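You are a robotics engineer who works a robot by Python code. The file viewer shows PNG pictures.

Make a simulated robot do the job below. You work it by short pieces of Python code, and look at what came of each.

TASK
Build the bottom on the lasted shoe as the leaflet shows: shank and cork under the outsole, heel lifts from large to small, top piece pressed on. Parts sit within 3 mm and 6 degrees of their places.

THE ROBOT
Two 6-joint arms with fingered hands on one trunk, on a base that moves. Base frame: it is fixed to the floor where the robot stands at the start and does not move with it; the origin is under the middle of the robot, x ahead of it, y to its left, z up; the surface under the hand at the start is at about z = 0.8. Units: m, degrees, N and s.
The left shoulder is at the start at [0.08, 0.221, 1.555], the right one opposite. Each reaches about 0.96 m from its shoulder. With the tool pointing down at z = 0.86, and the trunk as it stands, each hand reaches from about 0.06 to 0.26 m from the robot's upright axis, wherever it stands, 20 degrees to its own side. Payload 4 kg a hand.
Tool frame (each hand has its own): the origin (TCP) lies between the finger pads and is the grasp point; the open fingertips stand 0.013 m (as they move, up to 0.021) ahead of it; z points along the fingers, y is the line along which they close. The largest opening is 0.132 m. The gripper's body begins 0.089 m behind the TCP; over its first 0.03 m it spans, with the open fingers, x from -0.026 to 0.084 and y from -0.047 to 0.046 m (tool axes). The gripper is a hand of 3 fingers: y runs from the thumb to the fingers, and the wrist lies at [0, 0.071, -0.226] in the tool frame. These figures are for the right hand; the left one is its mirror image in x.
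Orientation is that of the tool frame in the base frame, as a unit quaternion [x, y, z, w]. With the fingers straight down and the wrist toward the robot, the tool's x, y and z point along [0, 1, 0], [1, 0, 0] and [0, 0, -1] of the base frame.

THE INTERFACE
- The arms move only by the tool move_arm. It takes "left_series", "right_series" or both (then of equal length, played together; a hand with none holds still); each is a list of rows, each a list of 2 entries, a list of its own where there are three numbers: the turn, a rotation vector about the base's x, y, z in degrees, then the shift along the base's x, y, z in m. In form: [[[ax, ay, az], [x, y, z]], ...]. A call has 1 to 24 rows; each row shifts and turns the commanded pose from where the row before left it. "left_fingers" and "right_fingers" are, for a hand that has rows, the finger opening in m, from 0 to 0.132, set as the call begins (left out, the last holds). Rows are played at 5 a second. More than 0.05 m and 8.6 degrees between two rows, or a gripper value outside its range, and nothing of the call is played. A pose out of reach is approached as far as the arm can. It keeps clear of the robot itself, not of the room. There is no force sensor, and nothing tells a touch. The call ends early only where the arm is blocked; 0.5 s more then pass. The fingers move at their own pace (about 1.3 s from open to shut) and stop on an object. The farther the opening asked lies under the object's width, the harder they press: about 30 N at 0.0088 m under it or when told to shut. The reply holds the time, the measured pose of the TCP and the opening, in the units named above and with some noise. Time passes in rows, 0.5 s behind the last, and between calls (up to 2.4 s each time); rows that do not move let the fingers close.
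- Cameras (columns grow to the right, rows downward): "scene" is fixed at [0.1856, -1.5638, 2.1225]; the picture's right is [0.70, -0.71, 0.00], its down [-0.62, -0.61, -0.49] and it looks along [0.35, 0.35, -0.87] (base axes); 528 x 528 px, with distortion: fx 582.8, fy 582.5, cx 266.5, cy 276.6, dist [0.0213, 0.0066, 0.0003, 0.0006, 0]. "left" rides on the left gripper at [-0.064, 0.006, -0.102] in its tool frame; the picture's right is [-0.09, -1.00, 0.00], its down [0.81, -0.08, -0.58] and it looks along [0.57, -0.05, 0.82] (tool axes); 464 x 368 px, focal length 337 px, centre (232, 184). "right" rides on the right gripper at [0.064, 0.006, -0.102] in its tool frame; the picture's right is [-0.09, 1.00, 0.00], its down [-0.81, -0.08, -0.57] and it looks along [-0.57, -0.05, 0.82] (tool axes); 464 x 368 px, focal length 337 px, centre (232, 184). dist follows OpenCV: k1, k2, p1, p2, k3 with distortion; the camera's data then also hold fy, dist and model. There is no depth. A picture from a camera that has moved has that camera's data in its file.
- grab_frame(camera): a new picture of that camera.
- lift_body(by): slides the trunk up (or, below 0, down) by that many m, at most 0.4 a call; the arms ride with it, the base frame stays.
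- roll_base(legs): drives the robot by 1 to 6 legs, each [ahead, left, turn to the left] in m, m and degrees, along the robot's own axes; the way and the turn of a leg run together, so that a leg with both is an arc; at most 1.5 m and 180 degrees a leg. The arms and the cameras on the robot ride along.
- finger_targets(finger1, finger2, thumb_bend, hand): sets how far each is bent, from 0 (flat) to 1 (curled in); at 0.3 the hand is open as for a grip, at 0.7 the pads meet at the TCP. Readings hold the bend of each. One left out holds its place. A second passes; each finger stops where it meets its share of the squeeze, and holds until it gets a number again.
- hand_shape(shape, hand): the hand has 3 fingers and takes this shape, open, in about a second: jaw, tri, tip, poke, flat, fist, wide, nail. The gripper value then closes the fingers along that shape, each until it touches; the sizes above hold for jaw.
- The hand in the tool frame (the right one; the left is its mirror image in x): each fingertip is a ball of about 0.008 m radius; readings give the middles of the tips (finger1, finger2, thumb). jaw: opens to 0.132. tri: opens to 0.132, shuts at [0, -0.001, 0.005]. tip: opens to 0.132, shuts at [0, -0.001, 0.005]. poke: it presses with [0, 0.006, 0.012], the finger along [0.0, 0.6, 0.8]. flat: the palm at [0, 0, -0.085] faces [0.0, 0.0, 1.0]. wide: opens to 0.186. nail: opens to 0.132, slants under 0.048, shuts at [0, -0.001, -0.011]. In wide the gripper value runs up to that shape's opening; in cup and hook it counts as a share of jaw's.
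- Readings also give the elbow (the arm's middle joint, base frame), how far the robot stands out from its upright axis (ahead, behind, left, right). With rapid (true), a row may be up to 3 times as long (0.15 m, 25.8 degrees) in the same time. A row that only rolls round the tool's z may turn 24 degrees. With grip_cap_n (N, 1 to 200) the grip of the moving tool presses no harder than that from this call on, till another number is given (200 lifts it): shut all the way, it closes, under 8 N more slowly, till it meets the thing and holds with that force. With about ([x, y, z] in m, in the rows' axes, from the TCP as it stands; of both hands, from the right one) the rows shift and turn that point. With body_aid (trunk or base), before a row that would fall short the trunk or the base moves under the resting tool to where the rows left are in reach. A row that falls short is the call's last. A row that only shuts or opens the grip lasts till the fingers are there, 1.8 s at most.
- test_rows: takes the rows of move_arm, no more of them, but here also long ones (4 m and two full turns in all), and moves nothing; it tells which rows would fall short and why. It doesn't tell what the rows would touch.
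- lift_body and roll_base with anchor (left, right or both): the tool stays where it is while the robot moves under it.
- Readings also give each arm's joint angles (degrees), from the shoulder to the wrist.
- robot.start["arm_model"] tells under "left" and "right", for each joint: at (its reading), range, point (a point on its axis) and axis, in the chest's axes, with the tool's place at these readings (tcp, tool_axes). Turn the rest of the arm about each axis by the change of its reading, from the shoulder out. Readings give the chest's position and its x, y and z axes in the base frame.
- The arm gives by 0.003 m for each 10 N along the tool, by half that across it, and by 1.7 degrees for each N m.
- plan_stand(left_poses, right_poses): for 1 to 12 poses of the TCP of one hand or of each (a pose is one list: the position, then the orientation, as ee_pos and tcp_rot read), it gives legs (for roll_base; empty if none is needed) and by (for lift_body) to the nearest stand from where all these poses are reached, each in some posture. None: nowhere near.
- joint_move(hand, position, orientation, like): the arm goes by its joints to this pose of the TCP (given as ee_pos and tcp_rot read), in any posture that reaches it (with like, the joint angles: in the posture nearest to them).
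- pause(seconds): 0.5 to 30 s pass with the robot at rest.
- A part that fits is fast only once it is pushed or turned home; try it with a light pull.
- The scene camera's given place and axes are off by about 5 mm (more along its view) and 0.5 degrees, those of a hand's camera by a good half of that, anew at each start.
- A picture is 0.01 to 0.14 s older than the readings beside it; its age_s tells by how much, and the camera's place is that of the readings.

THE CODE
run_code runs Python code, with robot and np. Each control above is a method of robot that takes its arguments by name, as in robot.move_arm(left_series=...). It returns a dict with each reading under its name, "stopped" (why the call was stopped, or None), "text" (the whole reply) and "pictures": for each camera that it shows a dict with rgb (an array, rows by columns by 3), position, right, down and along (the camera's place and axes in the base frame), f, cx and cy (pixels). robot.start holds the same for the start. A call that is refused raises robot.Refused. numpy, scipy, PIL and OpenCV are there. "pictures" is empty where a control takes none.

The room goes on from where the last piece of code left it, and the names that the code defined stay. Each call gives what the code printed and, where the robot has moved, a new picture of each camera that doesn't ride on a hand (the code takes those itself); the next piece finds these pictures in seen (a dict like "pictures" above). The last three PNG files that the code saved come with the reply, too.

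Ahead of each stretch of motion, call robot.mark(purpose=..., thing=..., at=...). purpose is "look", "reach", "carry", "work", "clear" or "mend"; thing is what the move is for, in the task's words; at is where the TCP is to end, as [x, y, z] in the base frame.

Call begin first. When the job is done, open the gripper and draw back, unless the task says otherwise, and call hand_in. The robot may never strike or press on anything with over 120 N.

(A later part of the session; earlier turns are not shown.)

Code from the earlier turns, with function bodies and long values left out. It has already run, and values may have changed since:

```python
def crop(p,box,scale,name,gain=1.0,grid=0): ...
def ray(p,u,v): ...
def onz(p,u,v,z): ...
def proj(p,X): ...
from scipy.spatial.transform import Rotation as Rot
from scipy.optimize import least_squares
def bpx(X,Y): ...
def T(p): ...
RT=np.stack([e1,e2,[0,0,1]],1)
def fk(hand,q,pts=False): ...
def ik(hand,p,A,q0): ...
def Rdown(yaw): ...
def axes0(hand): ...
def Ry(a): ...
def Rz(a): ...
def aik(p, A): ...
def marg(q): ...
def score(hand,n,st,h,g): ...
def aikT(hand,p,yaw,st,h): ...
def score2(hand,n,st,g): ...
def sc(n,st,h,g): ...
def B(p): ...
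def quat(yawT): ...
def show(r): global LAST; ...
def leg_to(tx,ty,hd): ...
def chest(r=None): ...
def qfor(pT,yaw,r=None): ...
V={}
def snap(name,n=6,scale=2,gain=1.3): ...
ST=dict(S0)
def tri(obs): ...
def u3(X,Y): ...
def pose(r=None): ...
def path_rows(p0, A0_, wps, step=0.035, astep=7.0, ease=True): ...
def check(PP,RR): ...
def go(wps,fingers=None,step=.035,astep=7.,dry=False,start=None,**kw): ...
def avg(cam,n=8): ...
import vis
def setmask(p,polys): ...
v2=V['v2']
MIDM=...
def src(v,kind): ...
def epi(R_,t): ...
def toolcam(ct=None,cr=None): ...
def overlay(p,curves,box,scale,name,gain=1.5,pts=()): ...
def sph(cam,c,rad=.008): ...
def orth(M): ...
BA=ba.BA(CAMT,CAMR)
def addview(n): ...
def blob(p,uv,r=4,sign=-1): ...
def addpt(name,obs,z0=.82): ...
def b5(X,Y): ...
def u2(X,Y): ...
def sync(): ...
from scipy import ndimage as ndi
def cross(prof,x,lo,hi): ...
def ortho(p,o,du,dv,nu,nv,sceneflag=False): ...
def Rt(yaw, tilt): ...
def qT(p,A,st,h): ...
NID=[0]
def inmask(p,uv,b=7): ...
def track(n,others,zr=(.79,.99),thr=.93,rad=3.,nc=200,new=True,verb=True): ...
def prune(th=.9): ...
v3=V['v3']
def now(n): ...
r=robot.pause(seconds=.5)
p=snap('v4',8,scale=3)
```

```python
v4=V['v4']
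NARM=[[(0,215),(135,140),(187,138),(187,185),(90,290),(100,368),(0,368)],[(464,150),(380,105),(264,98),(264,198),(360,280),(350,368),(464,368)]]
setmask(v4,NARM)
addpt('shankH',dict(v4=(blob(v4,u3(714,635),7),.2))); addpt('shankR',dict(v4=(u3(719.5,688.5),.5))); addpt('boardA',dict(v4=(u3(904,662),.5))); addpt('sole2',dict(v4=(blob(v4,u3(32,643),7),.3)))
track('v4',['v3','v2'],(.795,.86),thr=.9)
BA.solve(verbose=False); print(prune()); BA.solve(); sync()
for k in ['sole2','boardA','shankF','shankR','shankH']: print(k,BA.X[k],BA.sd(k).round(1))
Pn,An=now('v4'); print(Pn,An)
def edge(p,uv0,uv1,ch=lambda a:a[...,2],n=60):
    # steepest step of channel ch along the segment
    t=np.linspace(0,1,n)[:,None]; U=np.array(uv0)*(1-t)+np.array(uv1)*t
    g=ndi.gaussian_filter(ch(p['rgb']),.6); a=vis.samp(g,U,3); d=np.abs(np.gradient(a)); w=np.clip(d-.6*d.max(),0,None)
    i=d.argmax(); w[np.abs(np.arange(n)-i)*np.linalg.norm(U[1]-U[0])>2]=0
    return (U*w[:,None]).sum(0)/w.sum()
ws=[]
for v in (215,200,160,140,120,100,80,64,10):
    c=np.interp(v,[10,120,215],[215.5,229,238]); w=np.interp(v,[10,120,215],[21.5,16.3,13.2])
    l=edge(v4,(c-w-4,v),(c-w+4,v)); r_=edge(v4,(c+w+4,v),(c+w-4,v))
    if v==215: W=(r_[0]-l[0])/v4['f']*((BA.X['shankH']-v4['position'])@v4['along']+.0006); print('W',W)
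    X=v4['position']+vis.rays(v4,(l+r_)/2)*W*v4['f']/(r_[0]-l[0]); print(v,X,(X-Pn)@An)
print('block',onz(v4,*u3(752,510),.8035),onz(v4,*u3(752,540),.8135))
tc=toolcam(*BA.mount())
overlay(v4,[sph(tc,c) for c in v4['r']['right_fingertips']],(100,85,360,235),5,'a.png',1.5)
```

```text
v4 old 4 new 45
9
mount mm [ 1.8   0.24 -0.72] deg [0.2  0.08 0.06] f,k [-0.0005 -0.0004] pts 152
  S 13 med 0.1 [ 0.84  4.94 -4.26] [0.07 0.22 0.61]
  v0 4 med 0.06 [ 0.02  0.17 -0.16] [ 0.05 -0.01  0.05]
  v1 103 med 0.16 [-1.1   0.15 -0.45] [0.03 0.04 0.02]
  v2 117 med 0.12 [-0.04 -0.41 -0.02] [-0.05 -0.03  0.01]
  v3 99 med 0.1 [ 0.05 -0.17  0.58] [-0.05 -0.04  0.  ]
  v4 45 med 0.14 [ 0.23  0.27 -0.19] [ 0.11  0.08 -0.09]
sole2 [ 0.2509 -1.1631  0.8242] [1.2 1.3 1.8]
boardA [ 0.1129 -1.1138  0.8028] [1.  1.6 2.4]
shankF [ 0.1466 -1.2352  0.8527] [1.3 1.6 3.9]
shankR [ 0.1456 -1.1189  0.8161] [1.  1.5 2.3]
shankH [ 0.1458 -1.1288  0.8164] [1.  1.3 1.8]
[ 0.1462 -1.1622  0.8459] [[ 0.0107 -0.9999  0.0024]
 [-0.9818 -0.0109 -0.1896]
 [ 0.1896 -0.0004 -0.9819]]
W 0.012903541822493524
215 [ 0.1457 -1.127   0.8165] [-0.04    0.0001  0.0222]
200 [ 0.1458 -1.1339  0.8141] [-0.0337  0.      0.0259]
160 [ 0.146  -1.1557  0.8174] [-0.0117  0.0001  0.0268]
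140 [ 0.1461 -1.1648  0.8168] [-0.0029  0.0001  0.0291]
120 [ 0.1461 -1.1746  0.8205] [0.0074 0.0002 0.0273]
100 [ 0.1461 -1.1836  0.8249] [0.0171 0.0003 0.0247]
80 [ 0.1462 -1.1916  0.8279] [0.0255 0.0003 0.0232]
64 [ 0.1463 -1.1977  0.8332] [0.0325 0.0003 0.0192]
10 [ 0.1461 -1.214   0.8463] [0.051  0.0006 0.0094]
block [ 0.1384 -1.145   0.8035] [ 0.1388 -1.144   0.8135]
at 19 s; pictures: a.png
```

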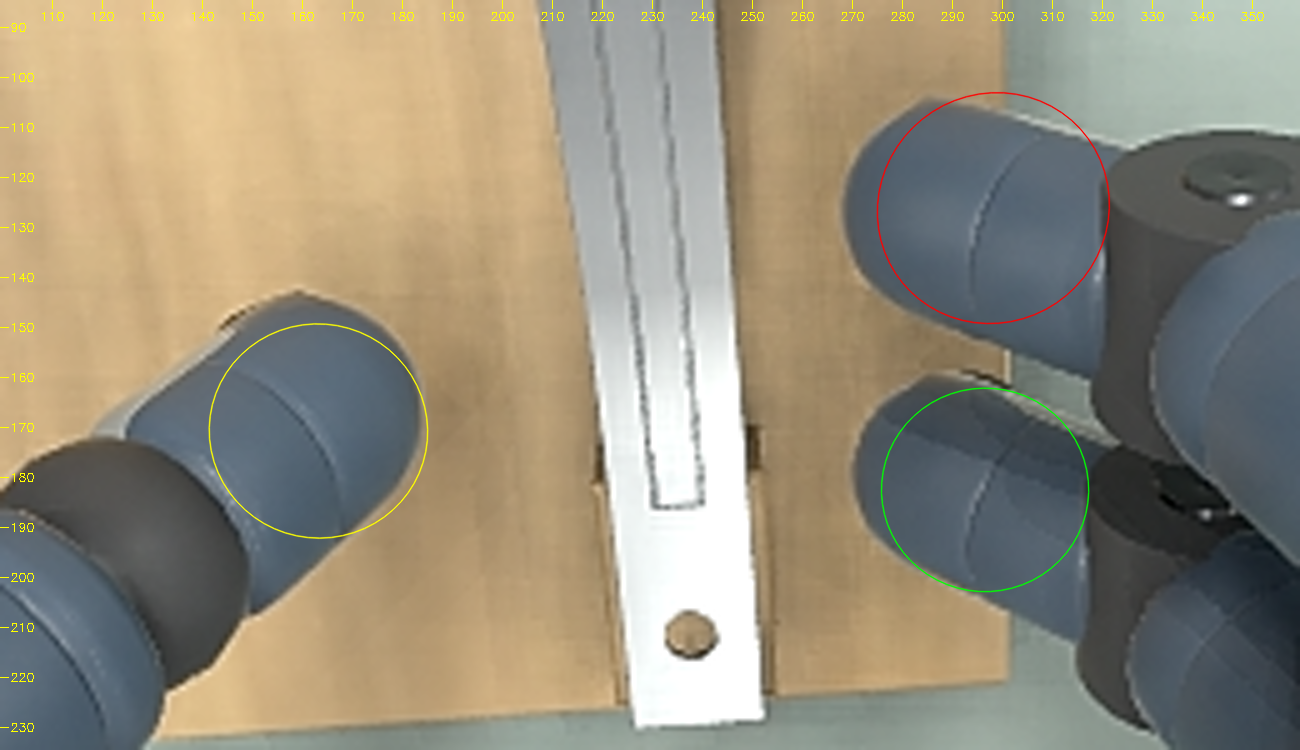

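```python
def rel(steps,fingers=None,**kw):
    # steps: list of (dpos in bench axes, optional rotvec in bench axes)
    rows=[]
    for s in steps:
        d,w=(s if len(s)==2 else (s,(0,0,0)))
        rows.append([(RT@np.array(w,float)).tolist(),(RT@np.array(d,float)).tolist()])
    if fingers is not None: kw['right_fingers']=fingers
    r=robot.move_arm(right_series=rows,**kw); show(r)
    if r['stopped']: print(r['text'][:300])
    return r
Z=(0,0,0)
r=rel([(-.0012,-.0012,-.014),(0,0,-.0088)])
p=snap('v5',6,scale=3); addview('v5'); setmask(p,NARM)
r=rel([Z],fingers=0,grip_cap_n=15); print(r['right_fingertips'],r['right_bend'])
p=snap('v6',6,scale=3); addview('v6')
```

```text
t 19.5 stopped None | base T [-0.3973 -0.8894] 25.0 | tcp T [ 0.1444 -1.1659  0.8236] yaw 180.71 z [ 0.0033 -0.1913 -0.9815] | w 0.0318 | q [37.7, -6.9, 0.0, 80.7, 0.9, -32.4, 161.9] chest 1.5558
t 21.1 stopped None | base T [-0.3973 -0.8894] 25.0 | tcp T [ 0.1442 -1.1658  0.8235] yaw 180.71 z [ 0.0033 -0.1913 -0.9815] | w 0.0 | q [37.7, -7.0, 0.0, 80.6, 0.9, -32.4, 161.8] chest 1.5558
[[0.0125, 0.0041, 0.0046], [-0.0122, 0.0041, 0.0049], [-0.0001, -0.0077, 0.0037]] [0.71, 0.71, 0.7]
at 21 s; pictures: scene, v5.png, v6.png
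```

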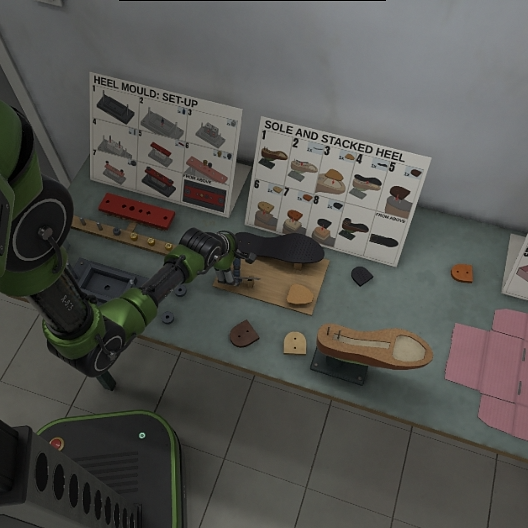

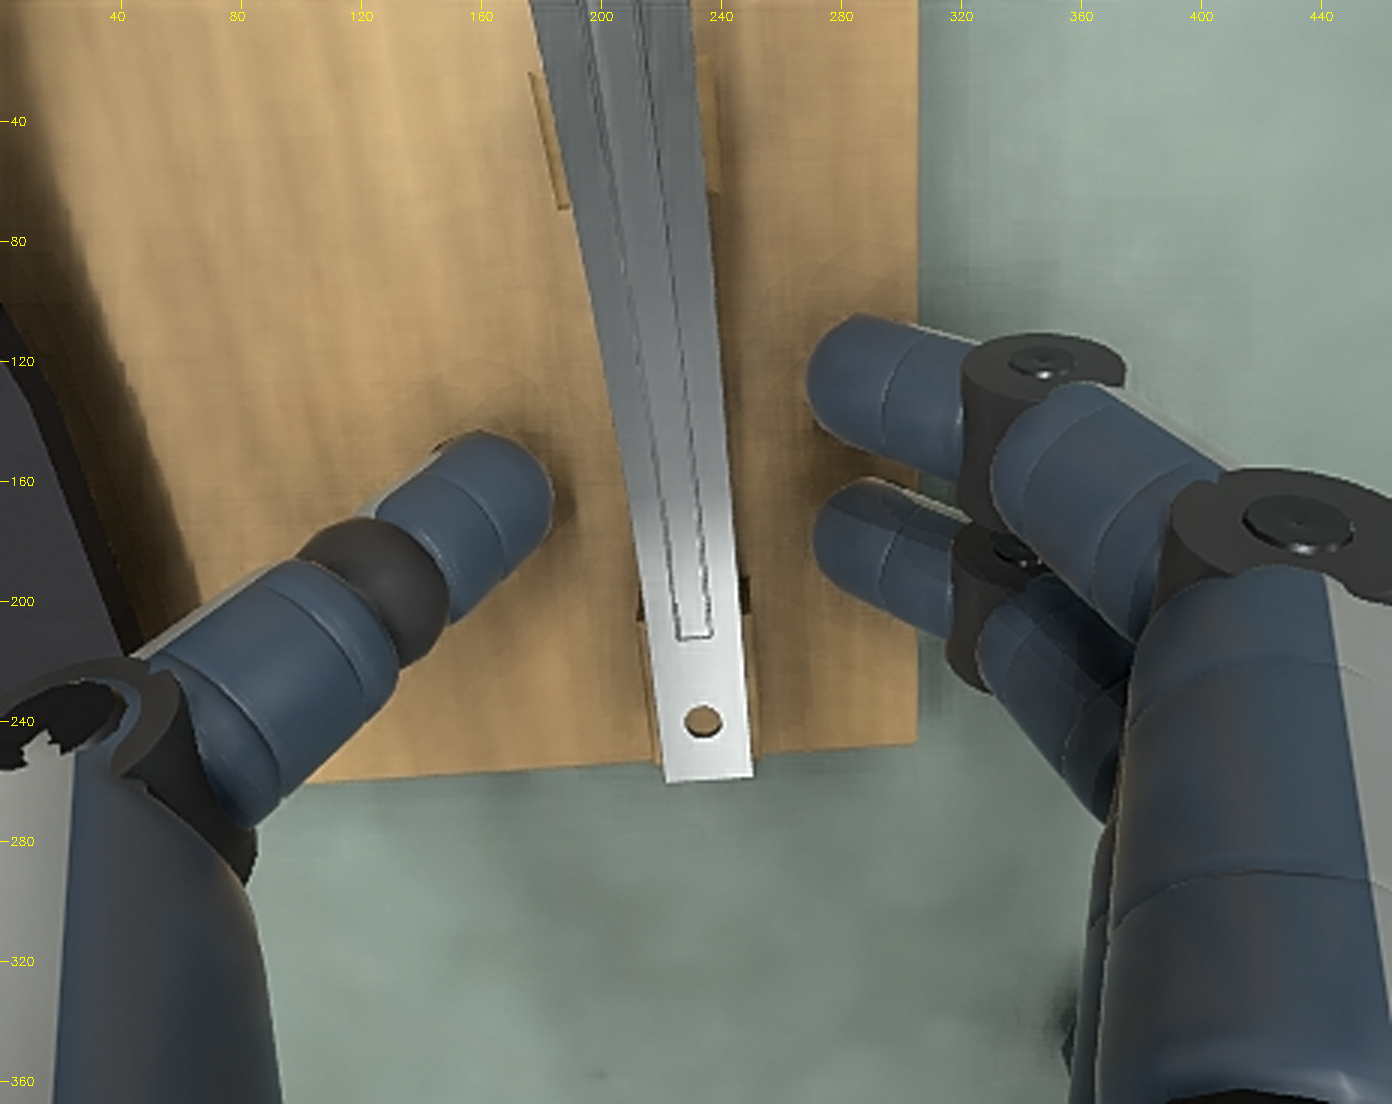

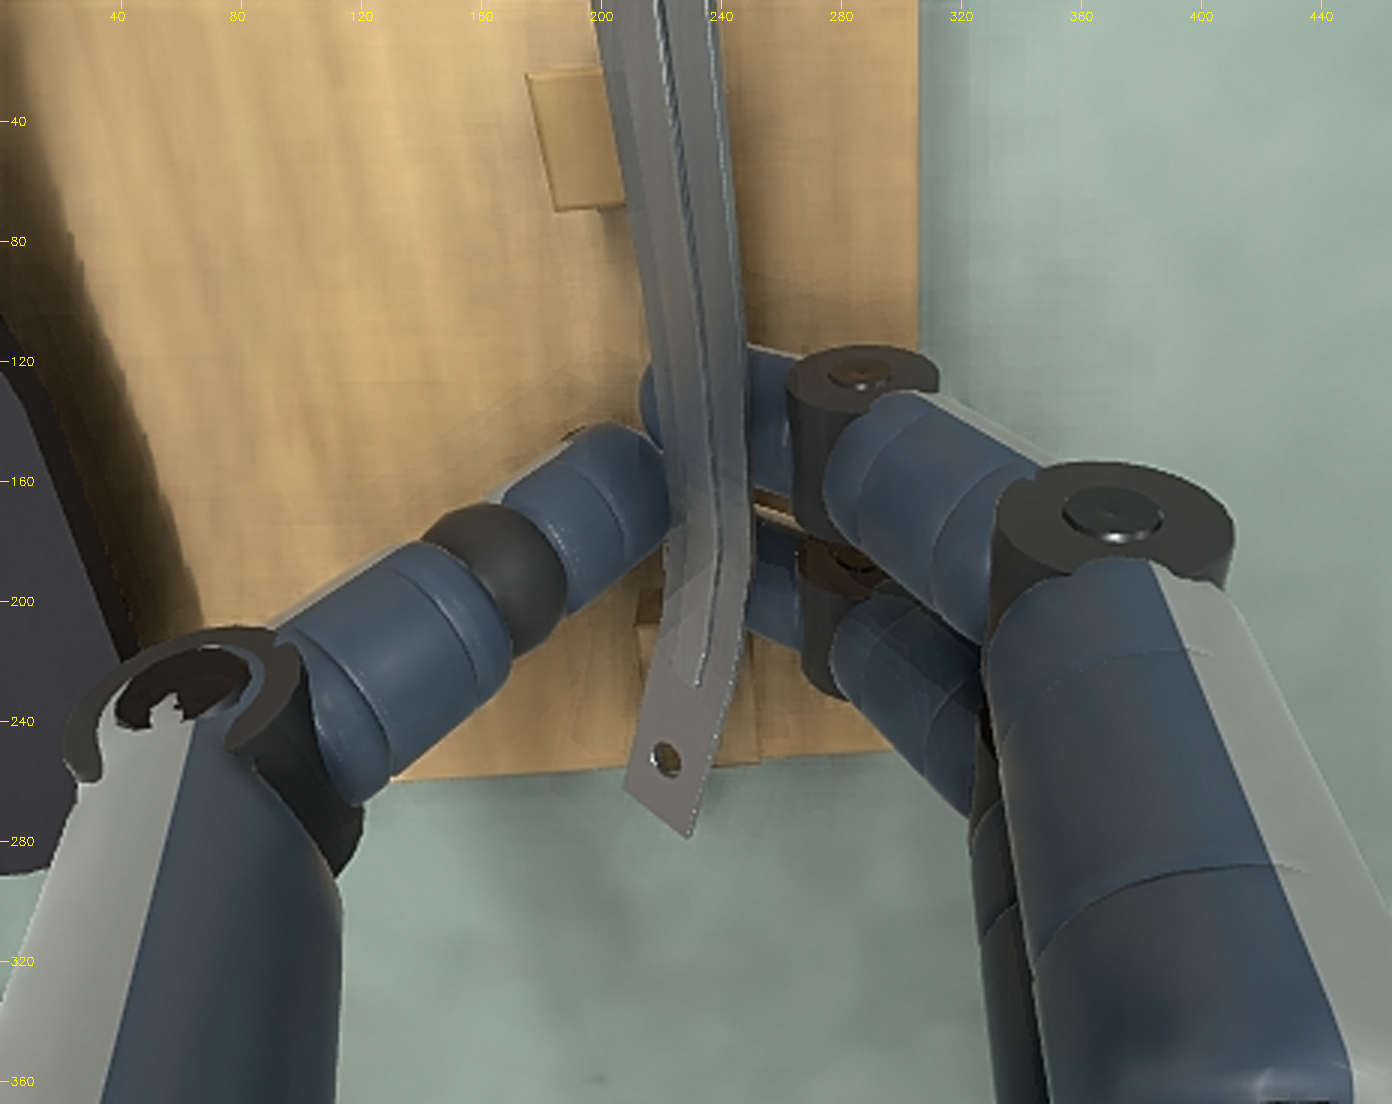

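```python
v5,v6=V['v5'],V['v6']
SHUTM=[[(0,215),(150,140),(205,135),(190,0),(250,0),(260,105),(320,110),(420,150),(464,200),(464,368),(320,368),(315,275),(250,230),(240,290),(200,280),(195,230),(130,290),(120,368),(0,368)]]
setmask(v6,SHUTM)
addpt('shankH',dict(v5=(blob(v5,u3(703,721),8),.2))); addpt('shankR',dict(v5=(u3(709.5,779.5),.5))); addpt('boardA',dict(v5=(u3(918,743),.5)))
track('v5',['v4'],(.795,.86),thr=.93); 
BA.solve(verbose=False); print(prune()); BA.solve(verbose=['v4','v5']); sync()
Pn,An=now('v5'); print(Pn,BA.X['shankH'],(BA.X['shankH']-Pn)@An)
tc=toolcam(*BA.mount())
def onx(c,uv,x):
    d=vis.rays(c,uv); return c['position']+d*(x-c['position'][0])/d[0]
for n,uv in (('v1',(1372,356)),('v2',(1098,363)),('v4',(1042,360)),('v6',(860,372))):
    print(n,[onx(tc,u3(*uv),x)[1:] for x in (.018,.020,.022)],V[n]['r']['right_fingertips'][0])
ws=[]
for v in (255,225,180,160,140,120,100,80,20):
    c=np.interp(v,[0,100,180,255],[203.5,218.5,227.5,236]); w=np.interp(v,[0,100,180,255],[27,21,17,14.6])
    l=edge(v5,(c-w-3,v),(c-w+3,v)); r_=edge(v5,(c+w+3,v),(c+w-3,v))
    X=v5['position']+vis.rays(v5,(l+r_)/2)*.0129*v5['f']/(r_[0]-l[0]); print(v,X,(X-Pn)@An)
overlay(v6,[sph(tc,c) for c in v6['r']['right_fingertips']],(150,90,330,290),6,'a.png',1.8)
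```

```text
v5 old 8 new 23
15
mount mm [ 2.26  0.17 -0.76] deg [0.28 0.12 0.08] f,k [-0.0006 -0.0005] pts 164
  v4 57 med 0.15 [ 0.18  0.09 -0.75] [ 0.12  0.16 -0.  ]
  v5 20 med 0.2 [0.27 0.36 0.98] [ 0.04 -0.04 -0.09]
[ 0.1441 -1.1651  0.8248] [ 0.1456 -1.1294  0.8155] [-0.0368 -0.0019  0.0023]
v1 [array([ 0.0705, -0.0081]), array([ 0.0678, -0.012 ]), array([ 0.0651, -0.016 ])] [0.0118, 0.074, 0.0054]
v2 [array([ 0.0445, -0.0044]), array([ 0.0429, -0.0085]), array([ 0.0413, -0.0126])] [0.0119, 0.0296, 0.0041]
v4 [array([ 0.0392, -0.0025]), array([ 0.0378, -0.0067]), array([ 0.0365, -0.0108])] [0.0122, 0.0251, 0.0061]
v6 [array([ 0.02  , -0.0016]), array([ 0.0194, -0.0058]), array([ 0.0188, -0.01  ])] [0.0125, 0.0041, 0.0046]
255 [ 0.1455 -1.123   0.817 ] [-0.0428 -0.0018 -0.0004]
225 [ 0.1458 -1.1361  0.8137] [-0.0305 -0.0019  0.0054]
180 [ 0.1457 -1.1588  0.8176] [-0.0075 -0.0016  0.0059]
160 [ 0.1459 -1.1674  0.8184] [ 0.0011 -0.0017  0.0068]
140 [ 0.1458 -1.1769  0.8237] [ 0.0114 -0.0015  0.0033]
120 [ 0.1458 -1.1858  0.8316] [ 0.0217 -0.0015 -0.0026]
100 [ 0.1459 -1.1921  0.8314] [ 0.0279 -0.0015 -0.0012]
80 [ 0.1458 -1.1987  0.8356] [ 0.0351 -0.0013 -0.0042]
20 [ 0.1463 -1.2144  0.8412] [ 0.0516 -0.0016 -0.0066]
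at 21 s; pictures: a.png
```

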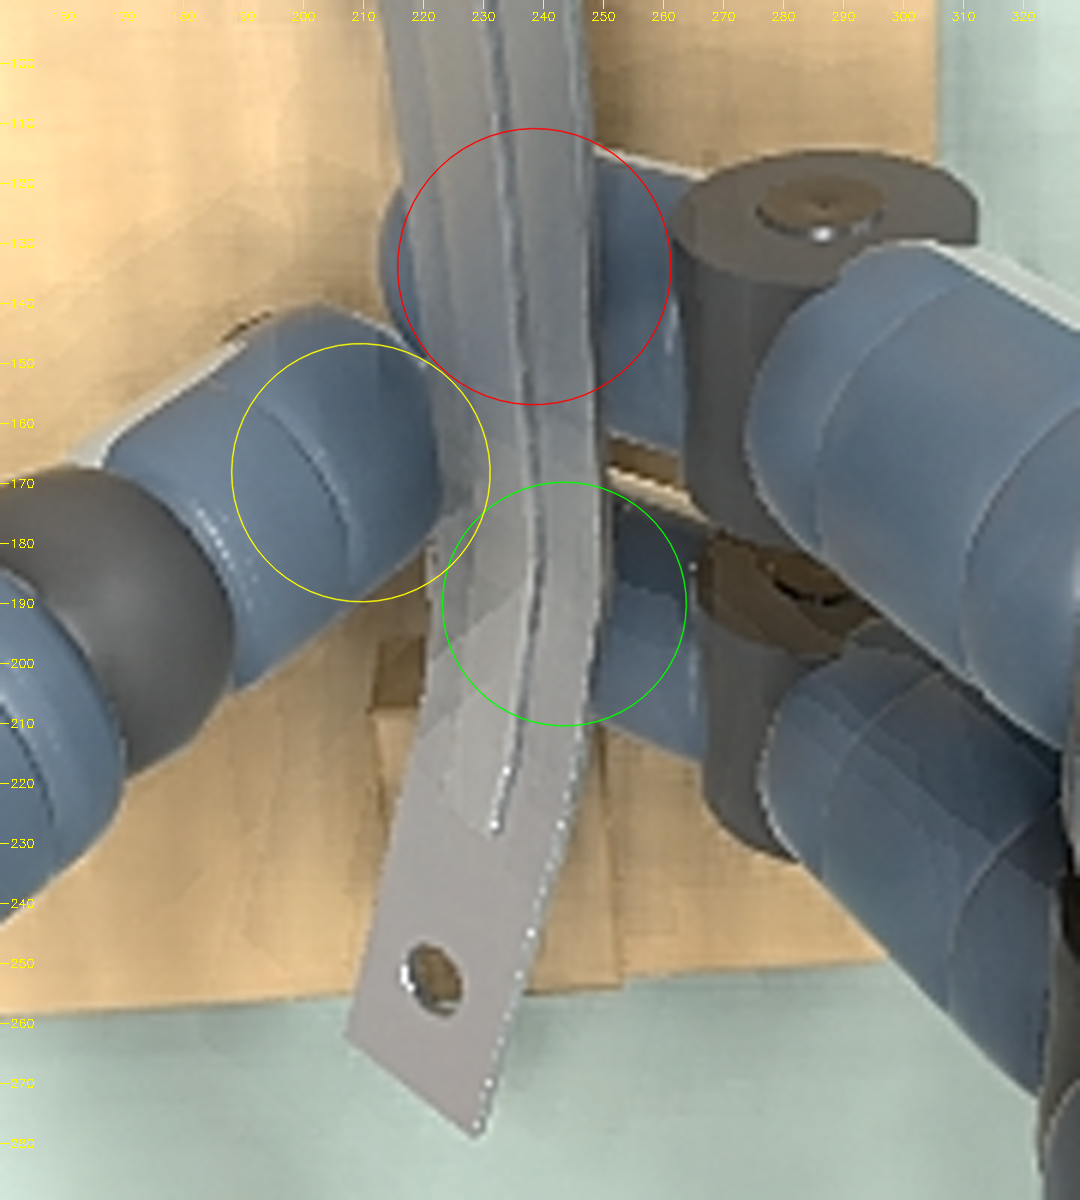

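```python
def prof(s,q): t=np.clip((s-q[0])/q[1],0,1); return q[2]*t*t*(3-2*t)
sP=np.array([14,22,28,34,40,46,52,58,64,70,76,82,88,94,100,106.5])/1e3; zP=np.array([0,1,2.4,3.4,5,7.4,10.2,12.9,16.2,19.8,23.4,26.4,29.5,32.4,34.7,37])/1e3
q=least_squares(lambda q:prof(sP,q)-zP,[.015,.11,.04]).x; print(q,(prof(sP,q)-zP)*1e3)
lum=lambda a:a[...,2]-.5*a[...,0]
EL=[];ER=[]
for v in list(range(4,112,8))+list(range(222,258,6)):
    ul=np.interp(v,[0,110,210,262],[196,215.5,220,207.3]); EL.append(edge(v6,(ul-3,v),(ul+3,v),lum))
for v in list(range(4,112,8))+list(range(120,200,10))+list(range(216,276,6)):
    ur=np.interp(v,[0,110,190,220,250,278],[238.5,248.2,250,246,238,230]); ER.append(edge(v6,(ur+3,v),(ur-3,v),lum))
EL=np.array(EL);ER=np.array(ER)
ss=np.linspace(-.0098,.107,120)
def shk(x,q,side,W=.0129):
    return Rot.from_rotvec(x[3:]).apply(np.c_[ss,np.full(len(ss),side*W/2),-prof(ss,q)])+x[:3]
def dline(C,pts):
    a=C[:-1][None]; b=C[1:][None]; p_=pts[:,None]; t=np.clip(((p_-a)*(b-a)).sum(2)/((b-a)**2).sum(2),0,1); d=p_-a-t[...,None]*(b-a)
    n=np.linalg.norm(d,axis=2); i=n.argmin(1); k=np.arange(len(pts)); tt=(b-a)[0][i]
    return (d[k,i,0]*tt[:,1]-d[k,i,1]*tt[:,0])/np.linalg.norm(tt,axis=1)
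def f(y):
    x,qq=y[:6],y[6:]
    L=vis.prj(tc,shk(x,qq,-1)); R_=vis.prj(tc,shk(x,qq,1))
    return np.r_[dline(L,EL),dline(R_,ER),(L[0]-[207.3,262])*2,(R_[0]-[229.2,278.5])*2,(vis.prj(tc,x[:3])-[221.6,252.5])*2,(prof(sP,qq)-zP)/.002]
s=least_squares(f,np.r_[-.037,-.003,-.004,-.8,-.2,0,q],loss='soft_l1',f_scale=.4,x_scale=np.r_[[.001]*3,[.02]*3,[.002]*3])
x6=s.x[:6]; print(s.x,np.median(abs(s.fun)),Rot.from_rotvec(x6[3:]).as_euler('ZYX',degrees=True))
P6,A6=now('v5')
for i in (0,10,25,35,47,60,72,85,95,119): print(round(ss[i],3),'low',shk(x6,s.x[6:],-1)[i],P6+A6@shk(x6,s.x[6:],-1)[i],'high',P6+A6@shk(x6,s.x[6:],1)[i])
print('blocks',[onz(v5,*u3(*uv),z) for uv,z in (((527,75),.833),((557,210),.833),((718,192),.833),((640,622),.8135),((761,763),.8135))])
overlay(v6,[vis.prj(tc,shk(x6,s.x[6:],k)) for k in (-1,1)],(150,0,330,290),4,'a.png',1.8,pts=list(EL)+list(ER))
```

```text
[0.0146 0.1139 0.0413] [ 0.     -0.5058 -0.8307 -0.2298  0.2246  0.2602  0.2046  0.4854  0.3302 -0.0332 -0.3774 -0.1746 -0.1973 -0.2177  0.0917  0.2297]
[-0.037  -0.0068 -0.004  -0.676  -0.1994  0.2584  0.0106  0.147   0.0539] 0.40321736076776904 [ 17.4898  -5.6184 -39.9353]
-0.01 low [-0.0452 -0.0146 -0.0009] [ 0.1583 -1.1204  0.8171] high [ 0.1485 -1.1168  0.8247]
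0.0 low [-0.0358 -0.0117  0.0001] [ 0.1554 -1.1298  0.8179] high [ 0.1457 -1.1261  0.8255]
0.015 low [-0.0218 -0.0073  0.0014] [ 0.1512 -1.1438  0.8192] high [ 0.1415 -1.1402  0.8269]
0.025 low [-0.0122 -0.0051  0.0015] [ 0.1491 -1.1533  0.8211] high [ 0.1394 -1.1497  0.8287]
0.036 low [-0.0002 -0.0034  0.0003] [ 0.1475 -1.1649  0.8245] high [ 0.1378 -1.1612  0.8321]
0.049 low [ 0.0132 -0.0024 -0.0021] [ 0.1466 -1.1775  0.8294] high [ 0.1369 -1.1739  0.837 ]
0.061 low [ 0.0258 -0.0021 -0.0051] [ 0.1465 -1.1894  0.8348] high [ 0.1367 -1.1857  0.8424]
0.074 low [ 0.0397 -0.0022 -0.0089] [ 0.1467 -1.2022  0.8412] high [ 0.1369 -1.1986  0.8488]
0.083 low [ 0.0504 -0.0024 -0.012 ] [ 0.147  -1.2122  0.8463] high [ 0.1373 -1.2085  0.8539]
0.107 low [ 0.0761 -0.0028 -0.0193] [ 0.1476 -1.236   0.8584] high [ 0.1379 -1.2324  0.866 ]
blocks [array([ 0.1556, -1.2143,  0.833 ]), array([ 0.1544, -1.2021,  0.833 ]), array([ 0.1384, -1.2025,  0.833 ]), array([ 0.1533, -1.1454,  0.8135]), array([ 0.1378, -1.1205,  0.8135])]
at 21 s; pictures: a.png
```

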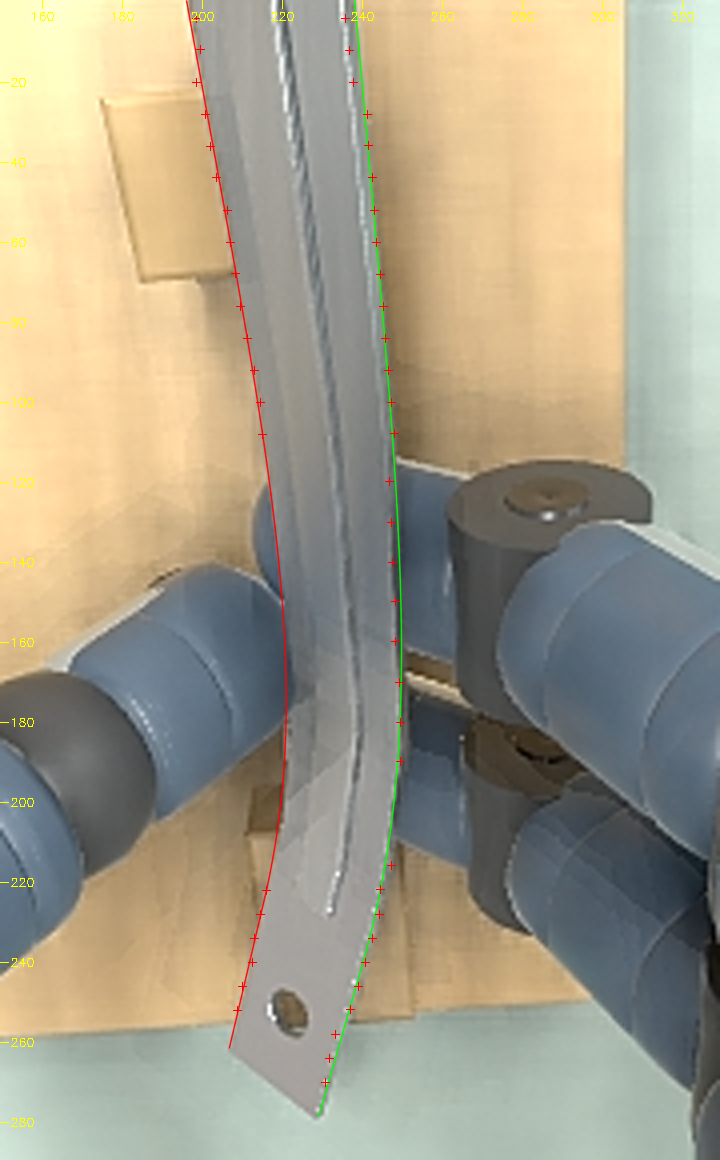

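```python
robot.mark(purpose='mend',thing='shank',at=B((.1462,-1.167,.820)).tolist())
r=rel([(.002,-.001,-.0038)])
r=robot.finger_targets(thumb_bend=.62,hand='right'); show(r); print(r['right_fingertips'],r['right_bend'])
p=snap('v7',6,scale=3)
```

```text
t 21.8 stopped None | base T [-0.3973 -0.8894] 25.0 | tcp T [ 0.1463 -1.1657  0.8209] yaw 180.72 z [ 0.0043 -0.1929 -0.9812] | w 0.0 | q [37.7, -6.5, 0.0, 79.7, 1.1, -31.9, 161.7] chest 1.5553
t 23.1 stopped None | base T [-0.3973 -0.8894] 25.0 | tcp T [ 0.148  -1.166   0.8223] yaw 180.64 z [ 0.0075 -0.1907 -0.9816] | w 0.0102 | q [37.7, -6.5, 0.0, 79.7, 1.1, -31.6, 161.7] chest 1.5552
[[0.0123, -0.008, -0.001], [-0.0117, -0.0083, -0.0007], [0.0002, -0.0294, 0.005]] [0.77, 0.77, 0.59]
at 23 s; pictures: scene, v7.png
```

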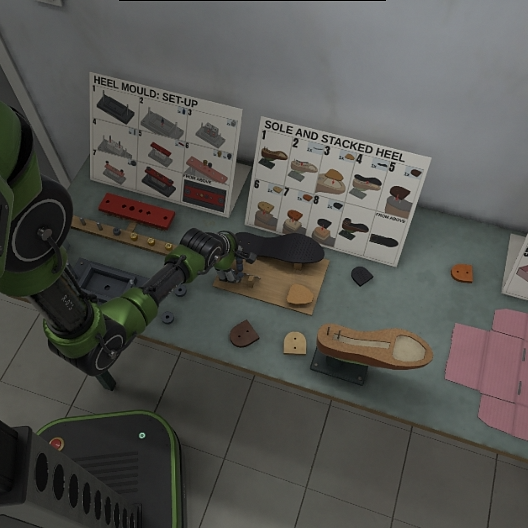

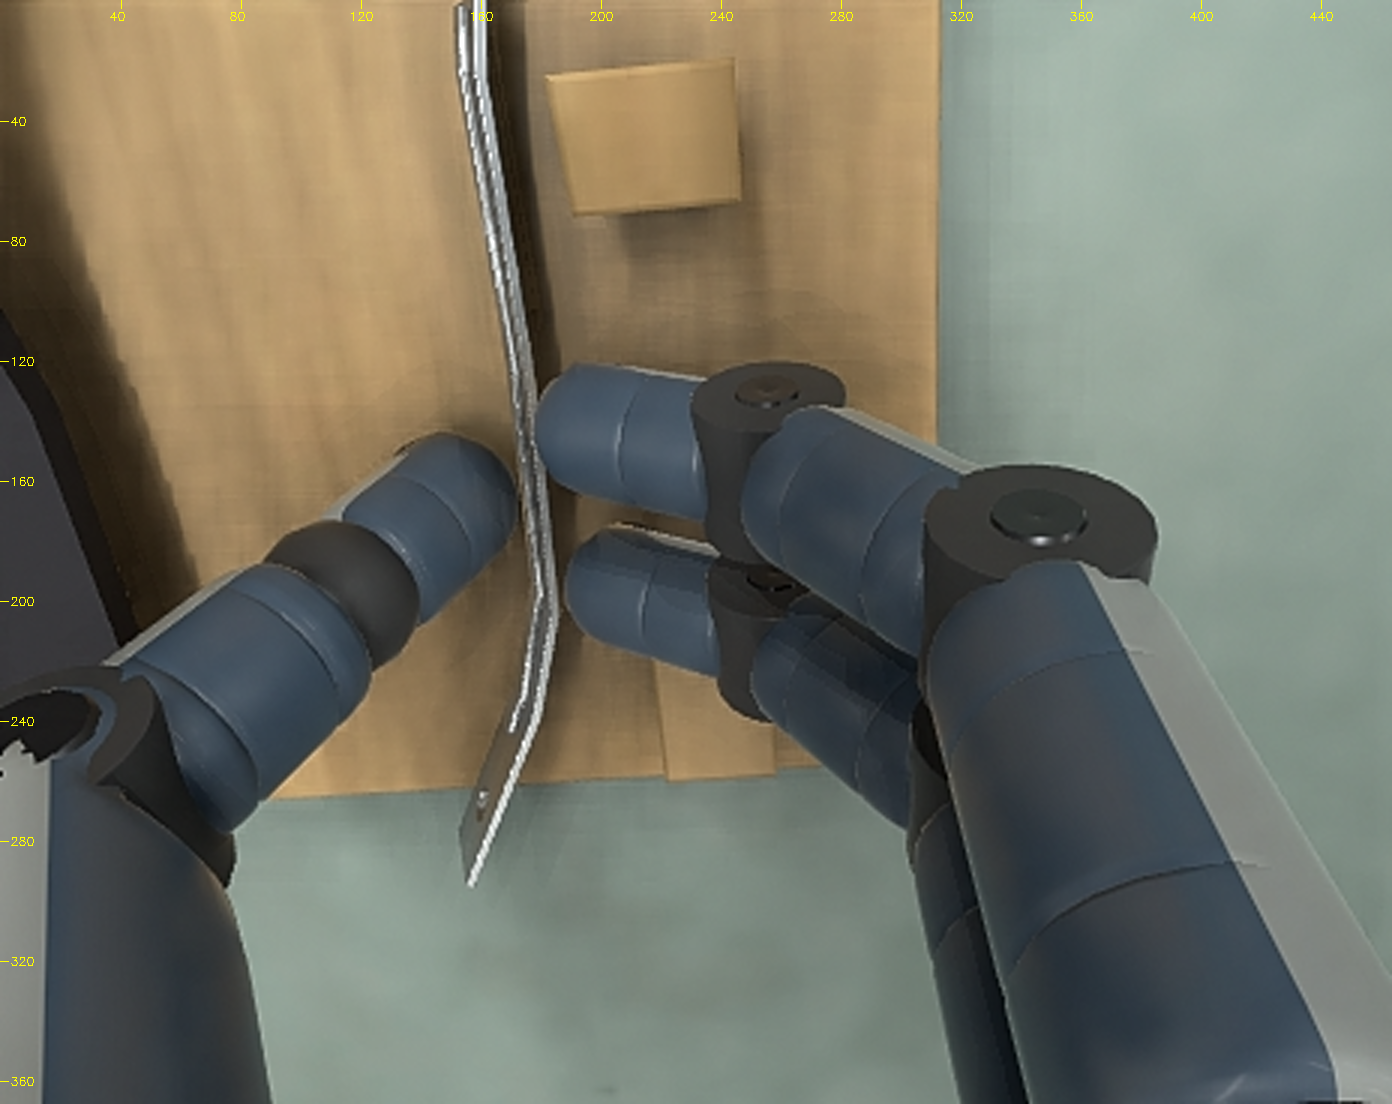

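```python
v7=V['v7']; addview('v7')
setmask(v7,[[(0,215),(135,140),(165,140),(145,0),(170,0),(185,115),(285,115),(390,155),(464,330),(464,368),(315,368),(298,275),(200,225),(160,300),(145,295),(165,210),(90,290),(95,368),(0,368)]])
track('v7',['v5','v4'],(.795,.86),thr=.93)
BA.solve(verbose=False); print(prune()); BA.solve(verbose=['v5','v7']); sync(); print(now('v7'))
overlay(v7,[],(120,130,230,310),7,'a.png',1.5)
overlay(v7,[],(120,0,230,150),7,'b.png',1.5)
Sx=avg('scene',8); crop(Sx,(205,240,285,300),16,'c.png',1.8,10)
```

```text
v7 old 0 new 32
15
mount mm [ 2.2   0.16 -0.76] deg [0.27 0.11 0.06] f,k [-0.0005 -0.0005] pts 185
  v5 29 med 0.15 [0.26 0.34 1.08] [ 0.08 -0.13 -0.12]
  v7 20 med 0.1 [ 0.08 -0.01 -0.2 ] [-0.01  0.15  0.11]
(array([ 0.1476, -1.1657,  0.8218]), array([[ 0.0133, -0.9999,  0.006 ],
       [-0.9814, -0.0142, -0.1914],
       [ 0.1915, -0.0033, -0.9815]]))
at 23 s; pictures: a.png, b.png, c.png
```

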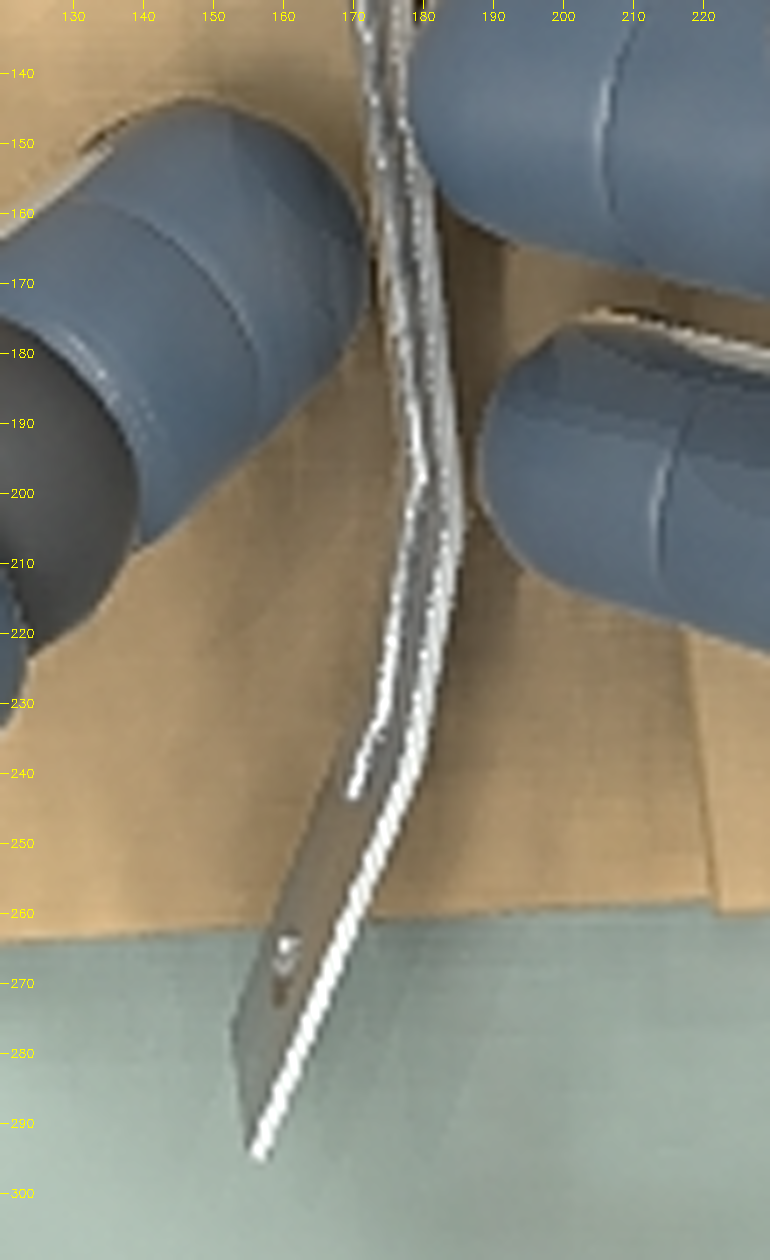

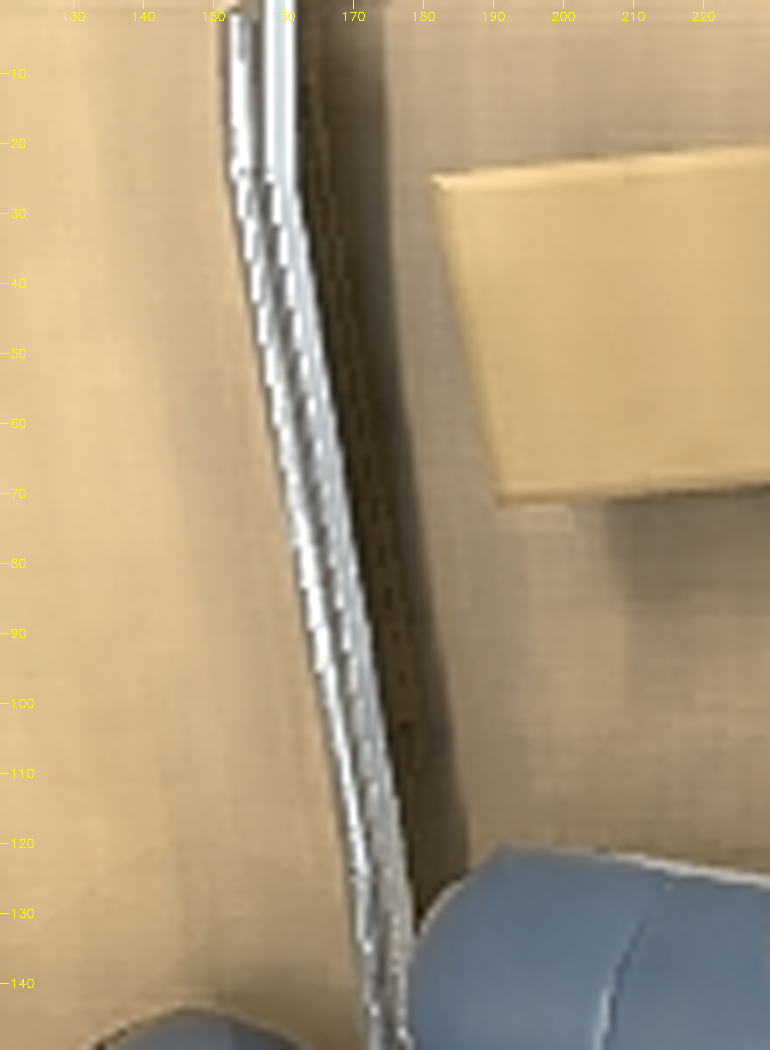

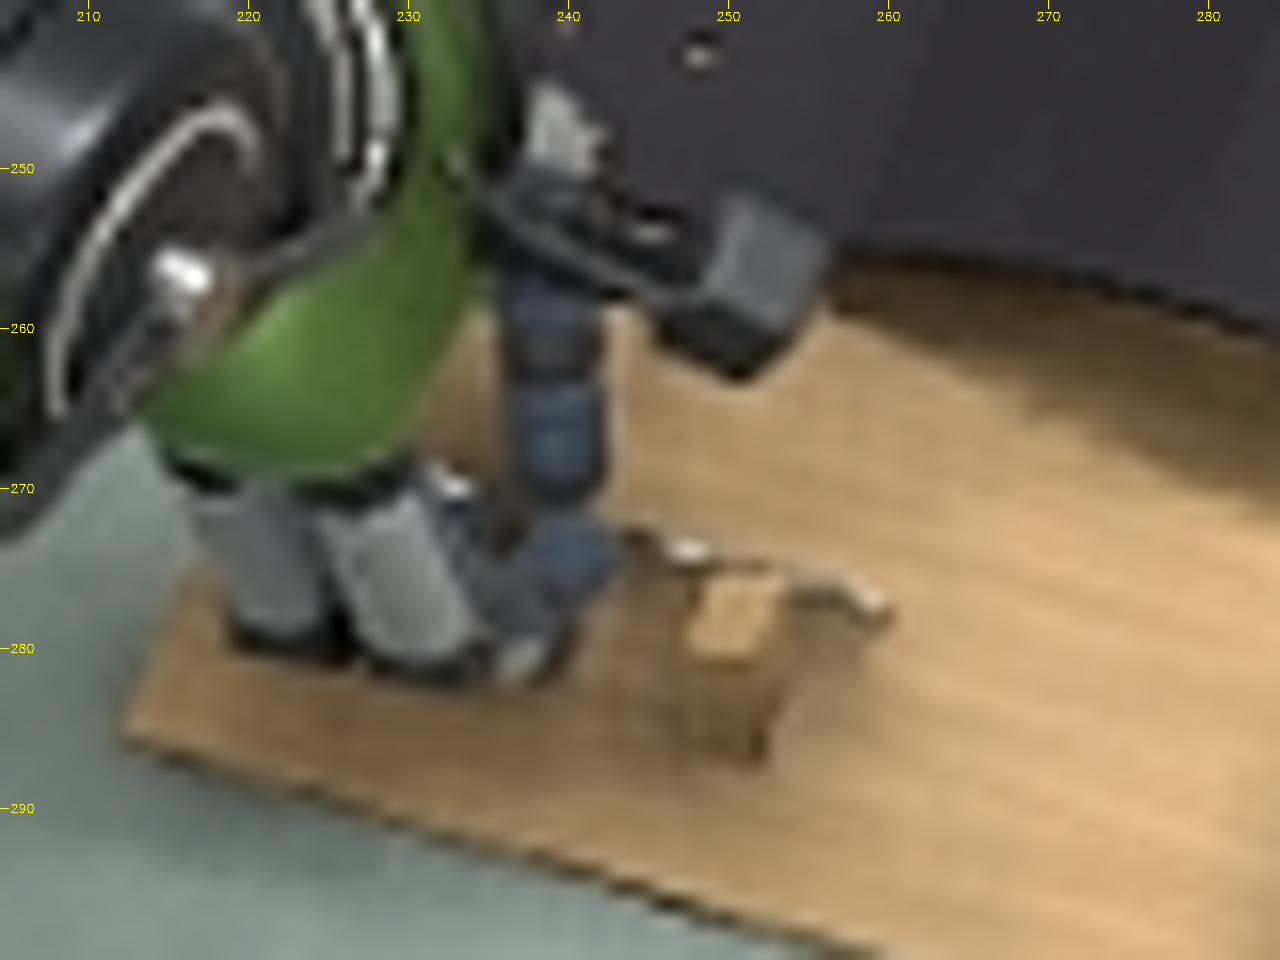

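```python
top=[(156.5,295),(178.3,240),(184.3,205.5),(179.8,157),(175,116),(168.3,72),(159.6,25),(159.3,0)]
for z in (.8165,):
    pts=np.array([onz(v7,u,v,z) for u,v in top]); print(pts)
    d=np.diff(pts,axis=0); print('len',np.linalg.norm(d,axis=1)*1e3,'ang',np.degrees(np.arctan2(d[:,0],-d[:,1])))
print('bottom rear corner',onz(v7,152.3,277.5,.8035),'top',onz(v7,155,294,.8165))
print('hole',onz(v7,160,268,.81),'rib',onz(v7,170,243.5,.812),onz(v7,154,1.5,.812))
print('in v4 rib ends',onz(v4,*u3(706,558),.8165),onz(v2,238.7,72.5,.8505))
print('blocks',[onz(v7,*u3(*uv),z) for uv,z in (((547,78),.834),((574,215),.834),((741,201),.834),((668,781),.8135),((774,774),.8135))])
print('scene front end',onz(ST,259.3,277.3,.8165))
```

```text
[[ 0.186  -1.1058  0.8165]
 [ 0.172  -1.1345  0.8165]
 [ 0.1673 -1.1504  0.8165]
 [ 0.1663 -1.1708  0.8165]
 [ 0.1658 -1.1862  0.8165]
 [ 0.1659 -1.2012  0.8165]
 [ 0.1665 -1.2156  0.8165]
 [ 0.1655 -1.2226  0.8165]]
len [31.9198 16.6299 20.4127 15.4032 14.9546 14.4464  7.0682] ang [-26.1441 -16.3319  -2.9291  -1.6101   0.3953   2.354   -8.6019]
bottom rear corner [ 0.1911 -1.1053  0.8035] top [ 0.1866 -1.1064  0.8165]
hole [ 0.1842 -1.1157  0.81  ] rib [ 0.177 -1.13   0.812] [ 0.1682 -1.2227  0.812 ]
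in v4 rib ends [ 0.146  -1.1437  0.8165] [ 0.1464 -1.2293  0.8505]
blocks [array([ 0.1568, -1.2143,  0.834 ]), array([ 0.1559, -1.2024,  0.834 ]), array([ 0.1399, -1.2024,  0.834 ]), array([ 0.1549, -1.121 ,  0.8135]), array([ 0.1394, -1.1213,  0.8135])]
scene front end [ 0.1661 -1.2246  0.8165]
at 23 s; pictures: none, as the robot has not moved
```

```python
KN=np.array([-.0098,.006,.021,.036,.051,.066,.081,.096,.1065])
def pz(s,zk): return np.interp(s,KN,np.r_[0,0,zk])
def shk2(x,zk,y,dz=0,s=None):
    s=ss if s is None else np.atleast_1d(s)
    return Rot.from_rotvec(x[3:]).apply(np.c_[s,np.full(len(s),y),-pz(s,zk)+dz])+x[:3]
ss=np.linspace(-.0098,.1065,117)
W2=.0129/2
P7,A7=now('v7'); tc=toolcam(*BA.mount())
top=np.array([(156.5,295),(167,268),(178.3,240),(181.5,222),(184.3,205.5),(182.5,182),(179.8,157),(175,116),(168.3,72),(164,48),(159.6,25),(159.3,2)])
ribl=np.array([(170,243),(174.3,231),(177,214),(179.7,198),(177,175),(173.5,150),(170,120),(164.8,90),(160,60),(154,25),(153.8,3)])
P4,A4=now('v4')
def f(y):
    x,x7,zk=y[:6],y[6:12],y[12:]
    L=vis.prj(tc,shk2(x,zk,-W2)); R_=vis.prj(tc,shk2(x,zk,W2))
    r1=np.r_[dline(L,EL),dline(R_,ER),(L[0]-[207.3,262])*2,(R_[0]-[229.2,278.5])*2,(vis.prj(tc,x[:3])-[221.6,252.5])*2]
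    Tp=vis.prj(tc,shk2(x7,zk,W2,.0007)); Rb=vis.prj(tc,shk2(x7,zk,.0025,-.0005))
    r2=np.r_[dline(Tp,top),dline(Rb,ribl)*.5,(Tp[0]-top[0])*2,(vis.prj(tc,shk2(x7,zk,-W2)[0])-[152.3,277.5])*2,(vis.prj(tc,x7[:3])-[160,268]),vis.prj(tc,shk2(x7,zk,.0025,-.0005,[.015,.1005])).ravel()-[170,243.5,154,1.5]]
    return np.r_[r1,r2,(pz(sP,zk)-zP)/.001]
z0=prof(KN[2:],q)
s=least_squares(f,np.r_[x6,-.05,-.036,0.004,Rot.from_euler('ZYX',[25,0,-80],degrees=True).as_rotvec(),z0],loss='soft_l1',f_scale=.5,x_scale=np.r_[[.001]*3,[.02]*3,[.001]*3,[.02]*3,[.001]*7])
x7=s.x[6:12]; ZK=s.x[12:]; print(ZK*1e3,np.degrees(np.arctan(np.diff(np.r_[0,0,ZK])/np.diff(KN))),np.median(abs(s.fun)),s.cost)
for sv in KN: print(sv,'top',P7+A7@shk2(x7,ZK,W2,0,sv)[0],'bot',P7+A7@shk2(x7,ZK,-W2,0,sv)[0])
print([P7+A7@np.array(c) for c in v7['r']['right_fingertips']])
overlay(v7,[vis.prj(tc,shk2(x7,ZK,k)) for k in (-W2,W2)],(100,0,260,310),4,'a.png',1.6)
```

```text
[ 0.1017  3.3716 10.5419 17.1565 25.3897 34.0237 36.7685] [ 0.      0.3883 12.2977 25.549  23.796  28.7617 29.9248 14.6498] 0.4385557791065877 15.059672662916672
-0.0098 top [ 0.1856 -1.1083  0.8194] bot [ 0.1898 -1.1085  0.8072]
0.006 top [ 0.1787 -1.1224  0.8172] bot [ 0.1829 -1.1226  0.805 ]
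0.021 top [ 0.1722 -1.1357  0.8152] bot [ 0.1764 -1.1359  0.803 ]
0.036 top [ 0.1683 -1.1505  0.8141] bot [ 0.1725 -1.1507  0.802 ]
0.051 top [ 0.1677 -1.1672  0.8142] bot [ 0.1719 -1.1674  0.802 ]
0.066 top [ 0.1667 -1.1835  0.8141] bot [ 0.1709 -1.1837  0.8019]
0.081 top [ 0.167  -1.2006  0.8145] bot [ 0.1712 -1.2008  0.8023]
0.096 top [ 0.1676 -1.2179  0.815 ] bot [ 0.1718 -1.2181  0.8028]
0.1065 top [ 0.1653 -1.2285  0.8144] bot [ 0.1695 -1.2287  0.8022]
[array([ 0.1558, -1.1775,  0.8251]), array([ 0.1558, -1.154 ,  0.8203]), array([ 0.1771, -1.1664,  0.817 ])]
at 23 s; pictures: a.png
```

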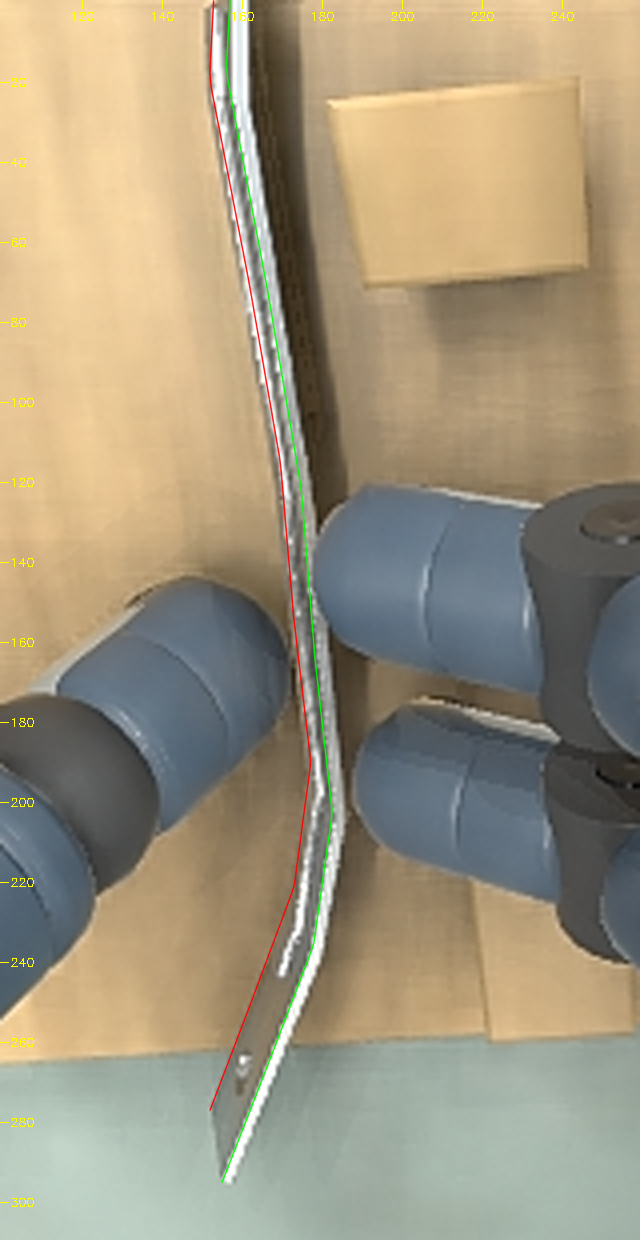

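```python
robot.mark(purpose='mend',thing='shank',at=B((.16,-1.172,.865)).tolist())
r=rel([(-.0035,-.0005,0),(-.0035,-.0005,0),(0,0,.002)])
p=snap('v8',4,scale=2)
```

```text
t 24.4 stopped None | base T [-0.3973 -0.8894] 25.0 | tcp T [ 0.1393 -1.1671  0.8226] yaw 180.63 z [ 0.0048 -0.1901 -0.9818] | w 0.0035 | q [38.3, -7.5, 0.0, 81.0, 1.7, -32.1, 160.8] chest 1.5541
at 24 s; pictures: scene, v8.png
```

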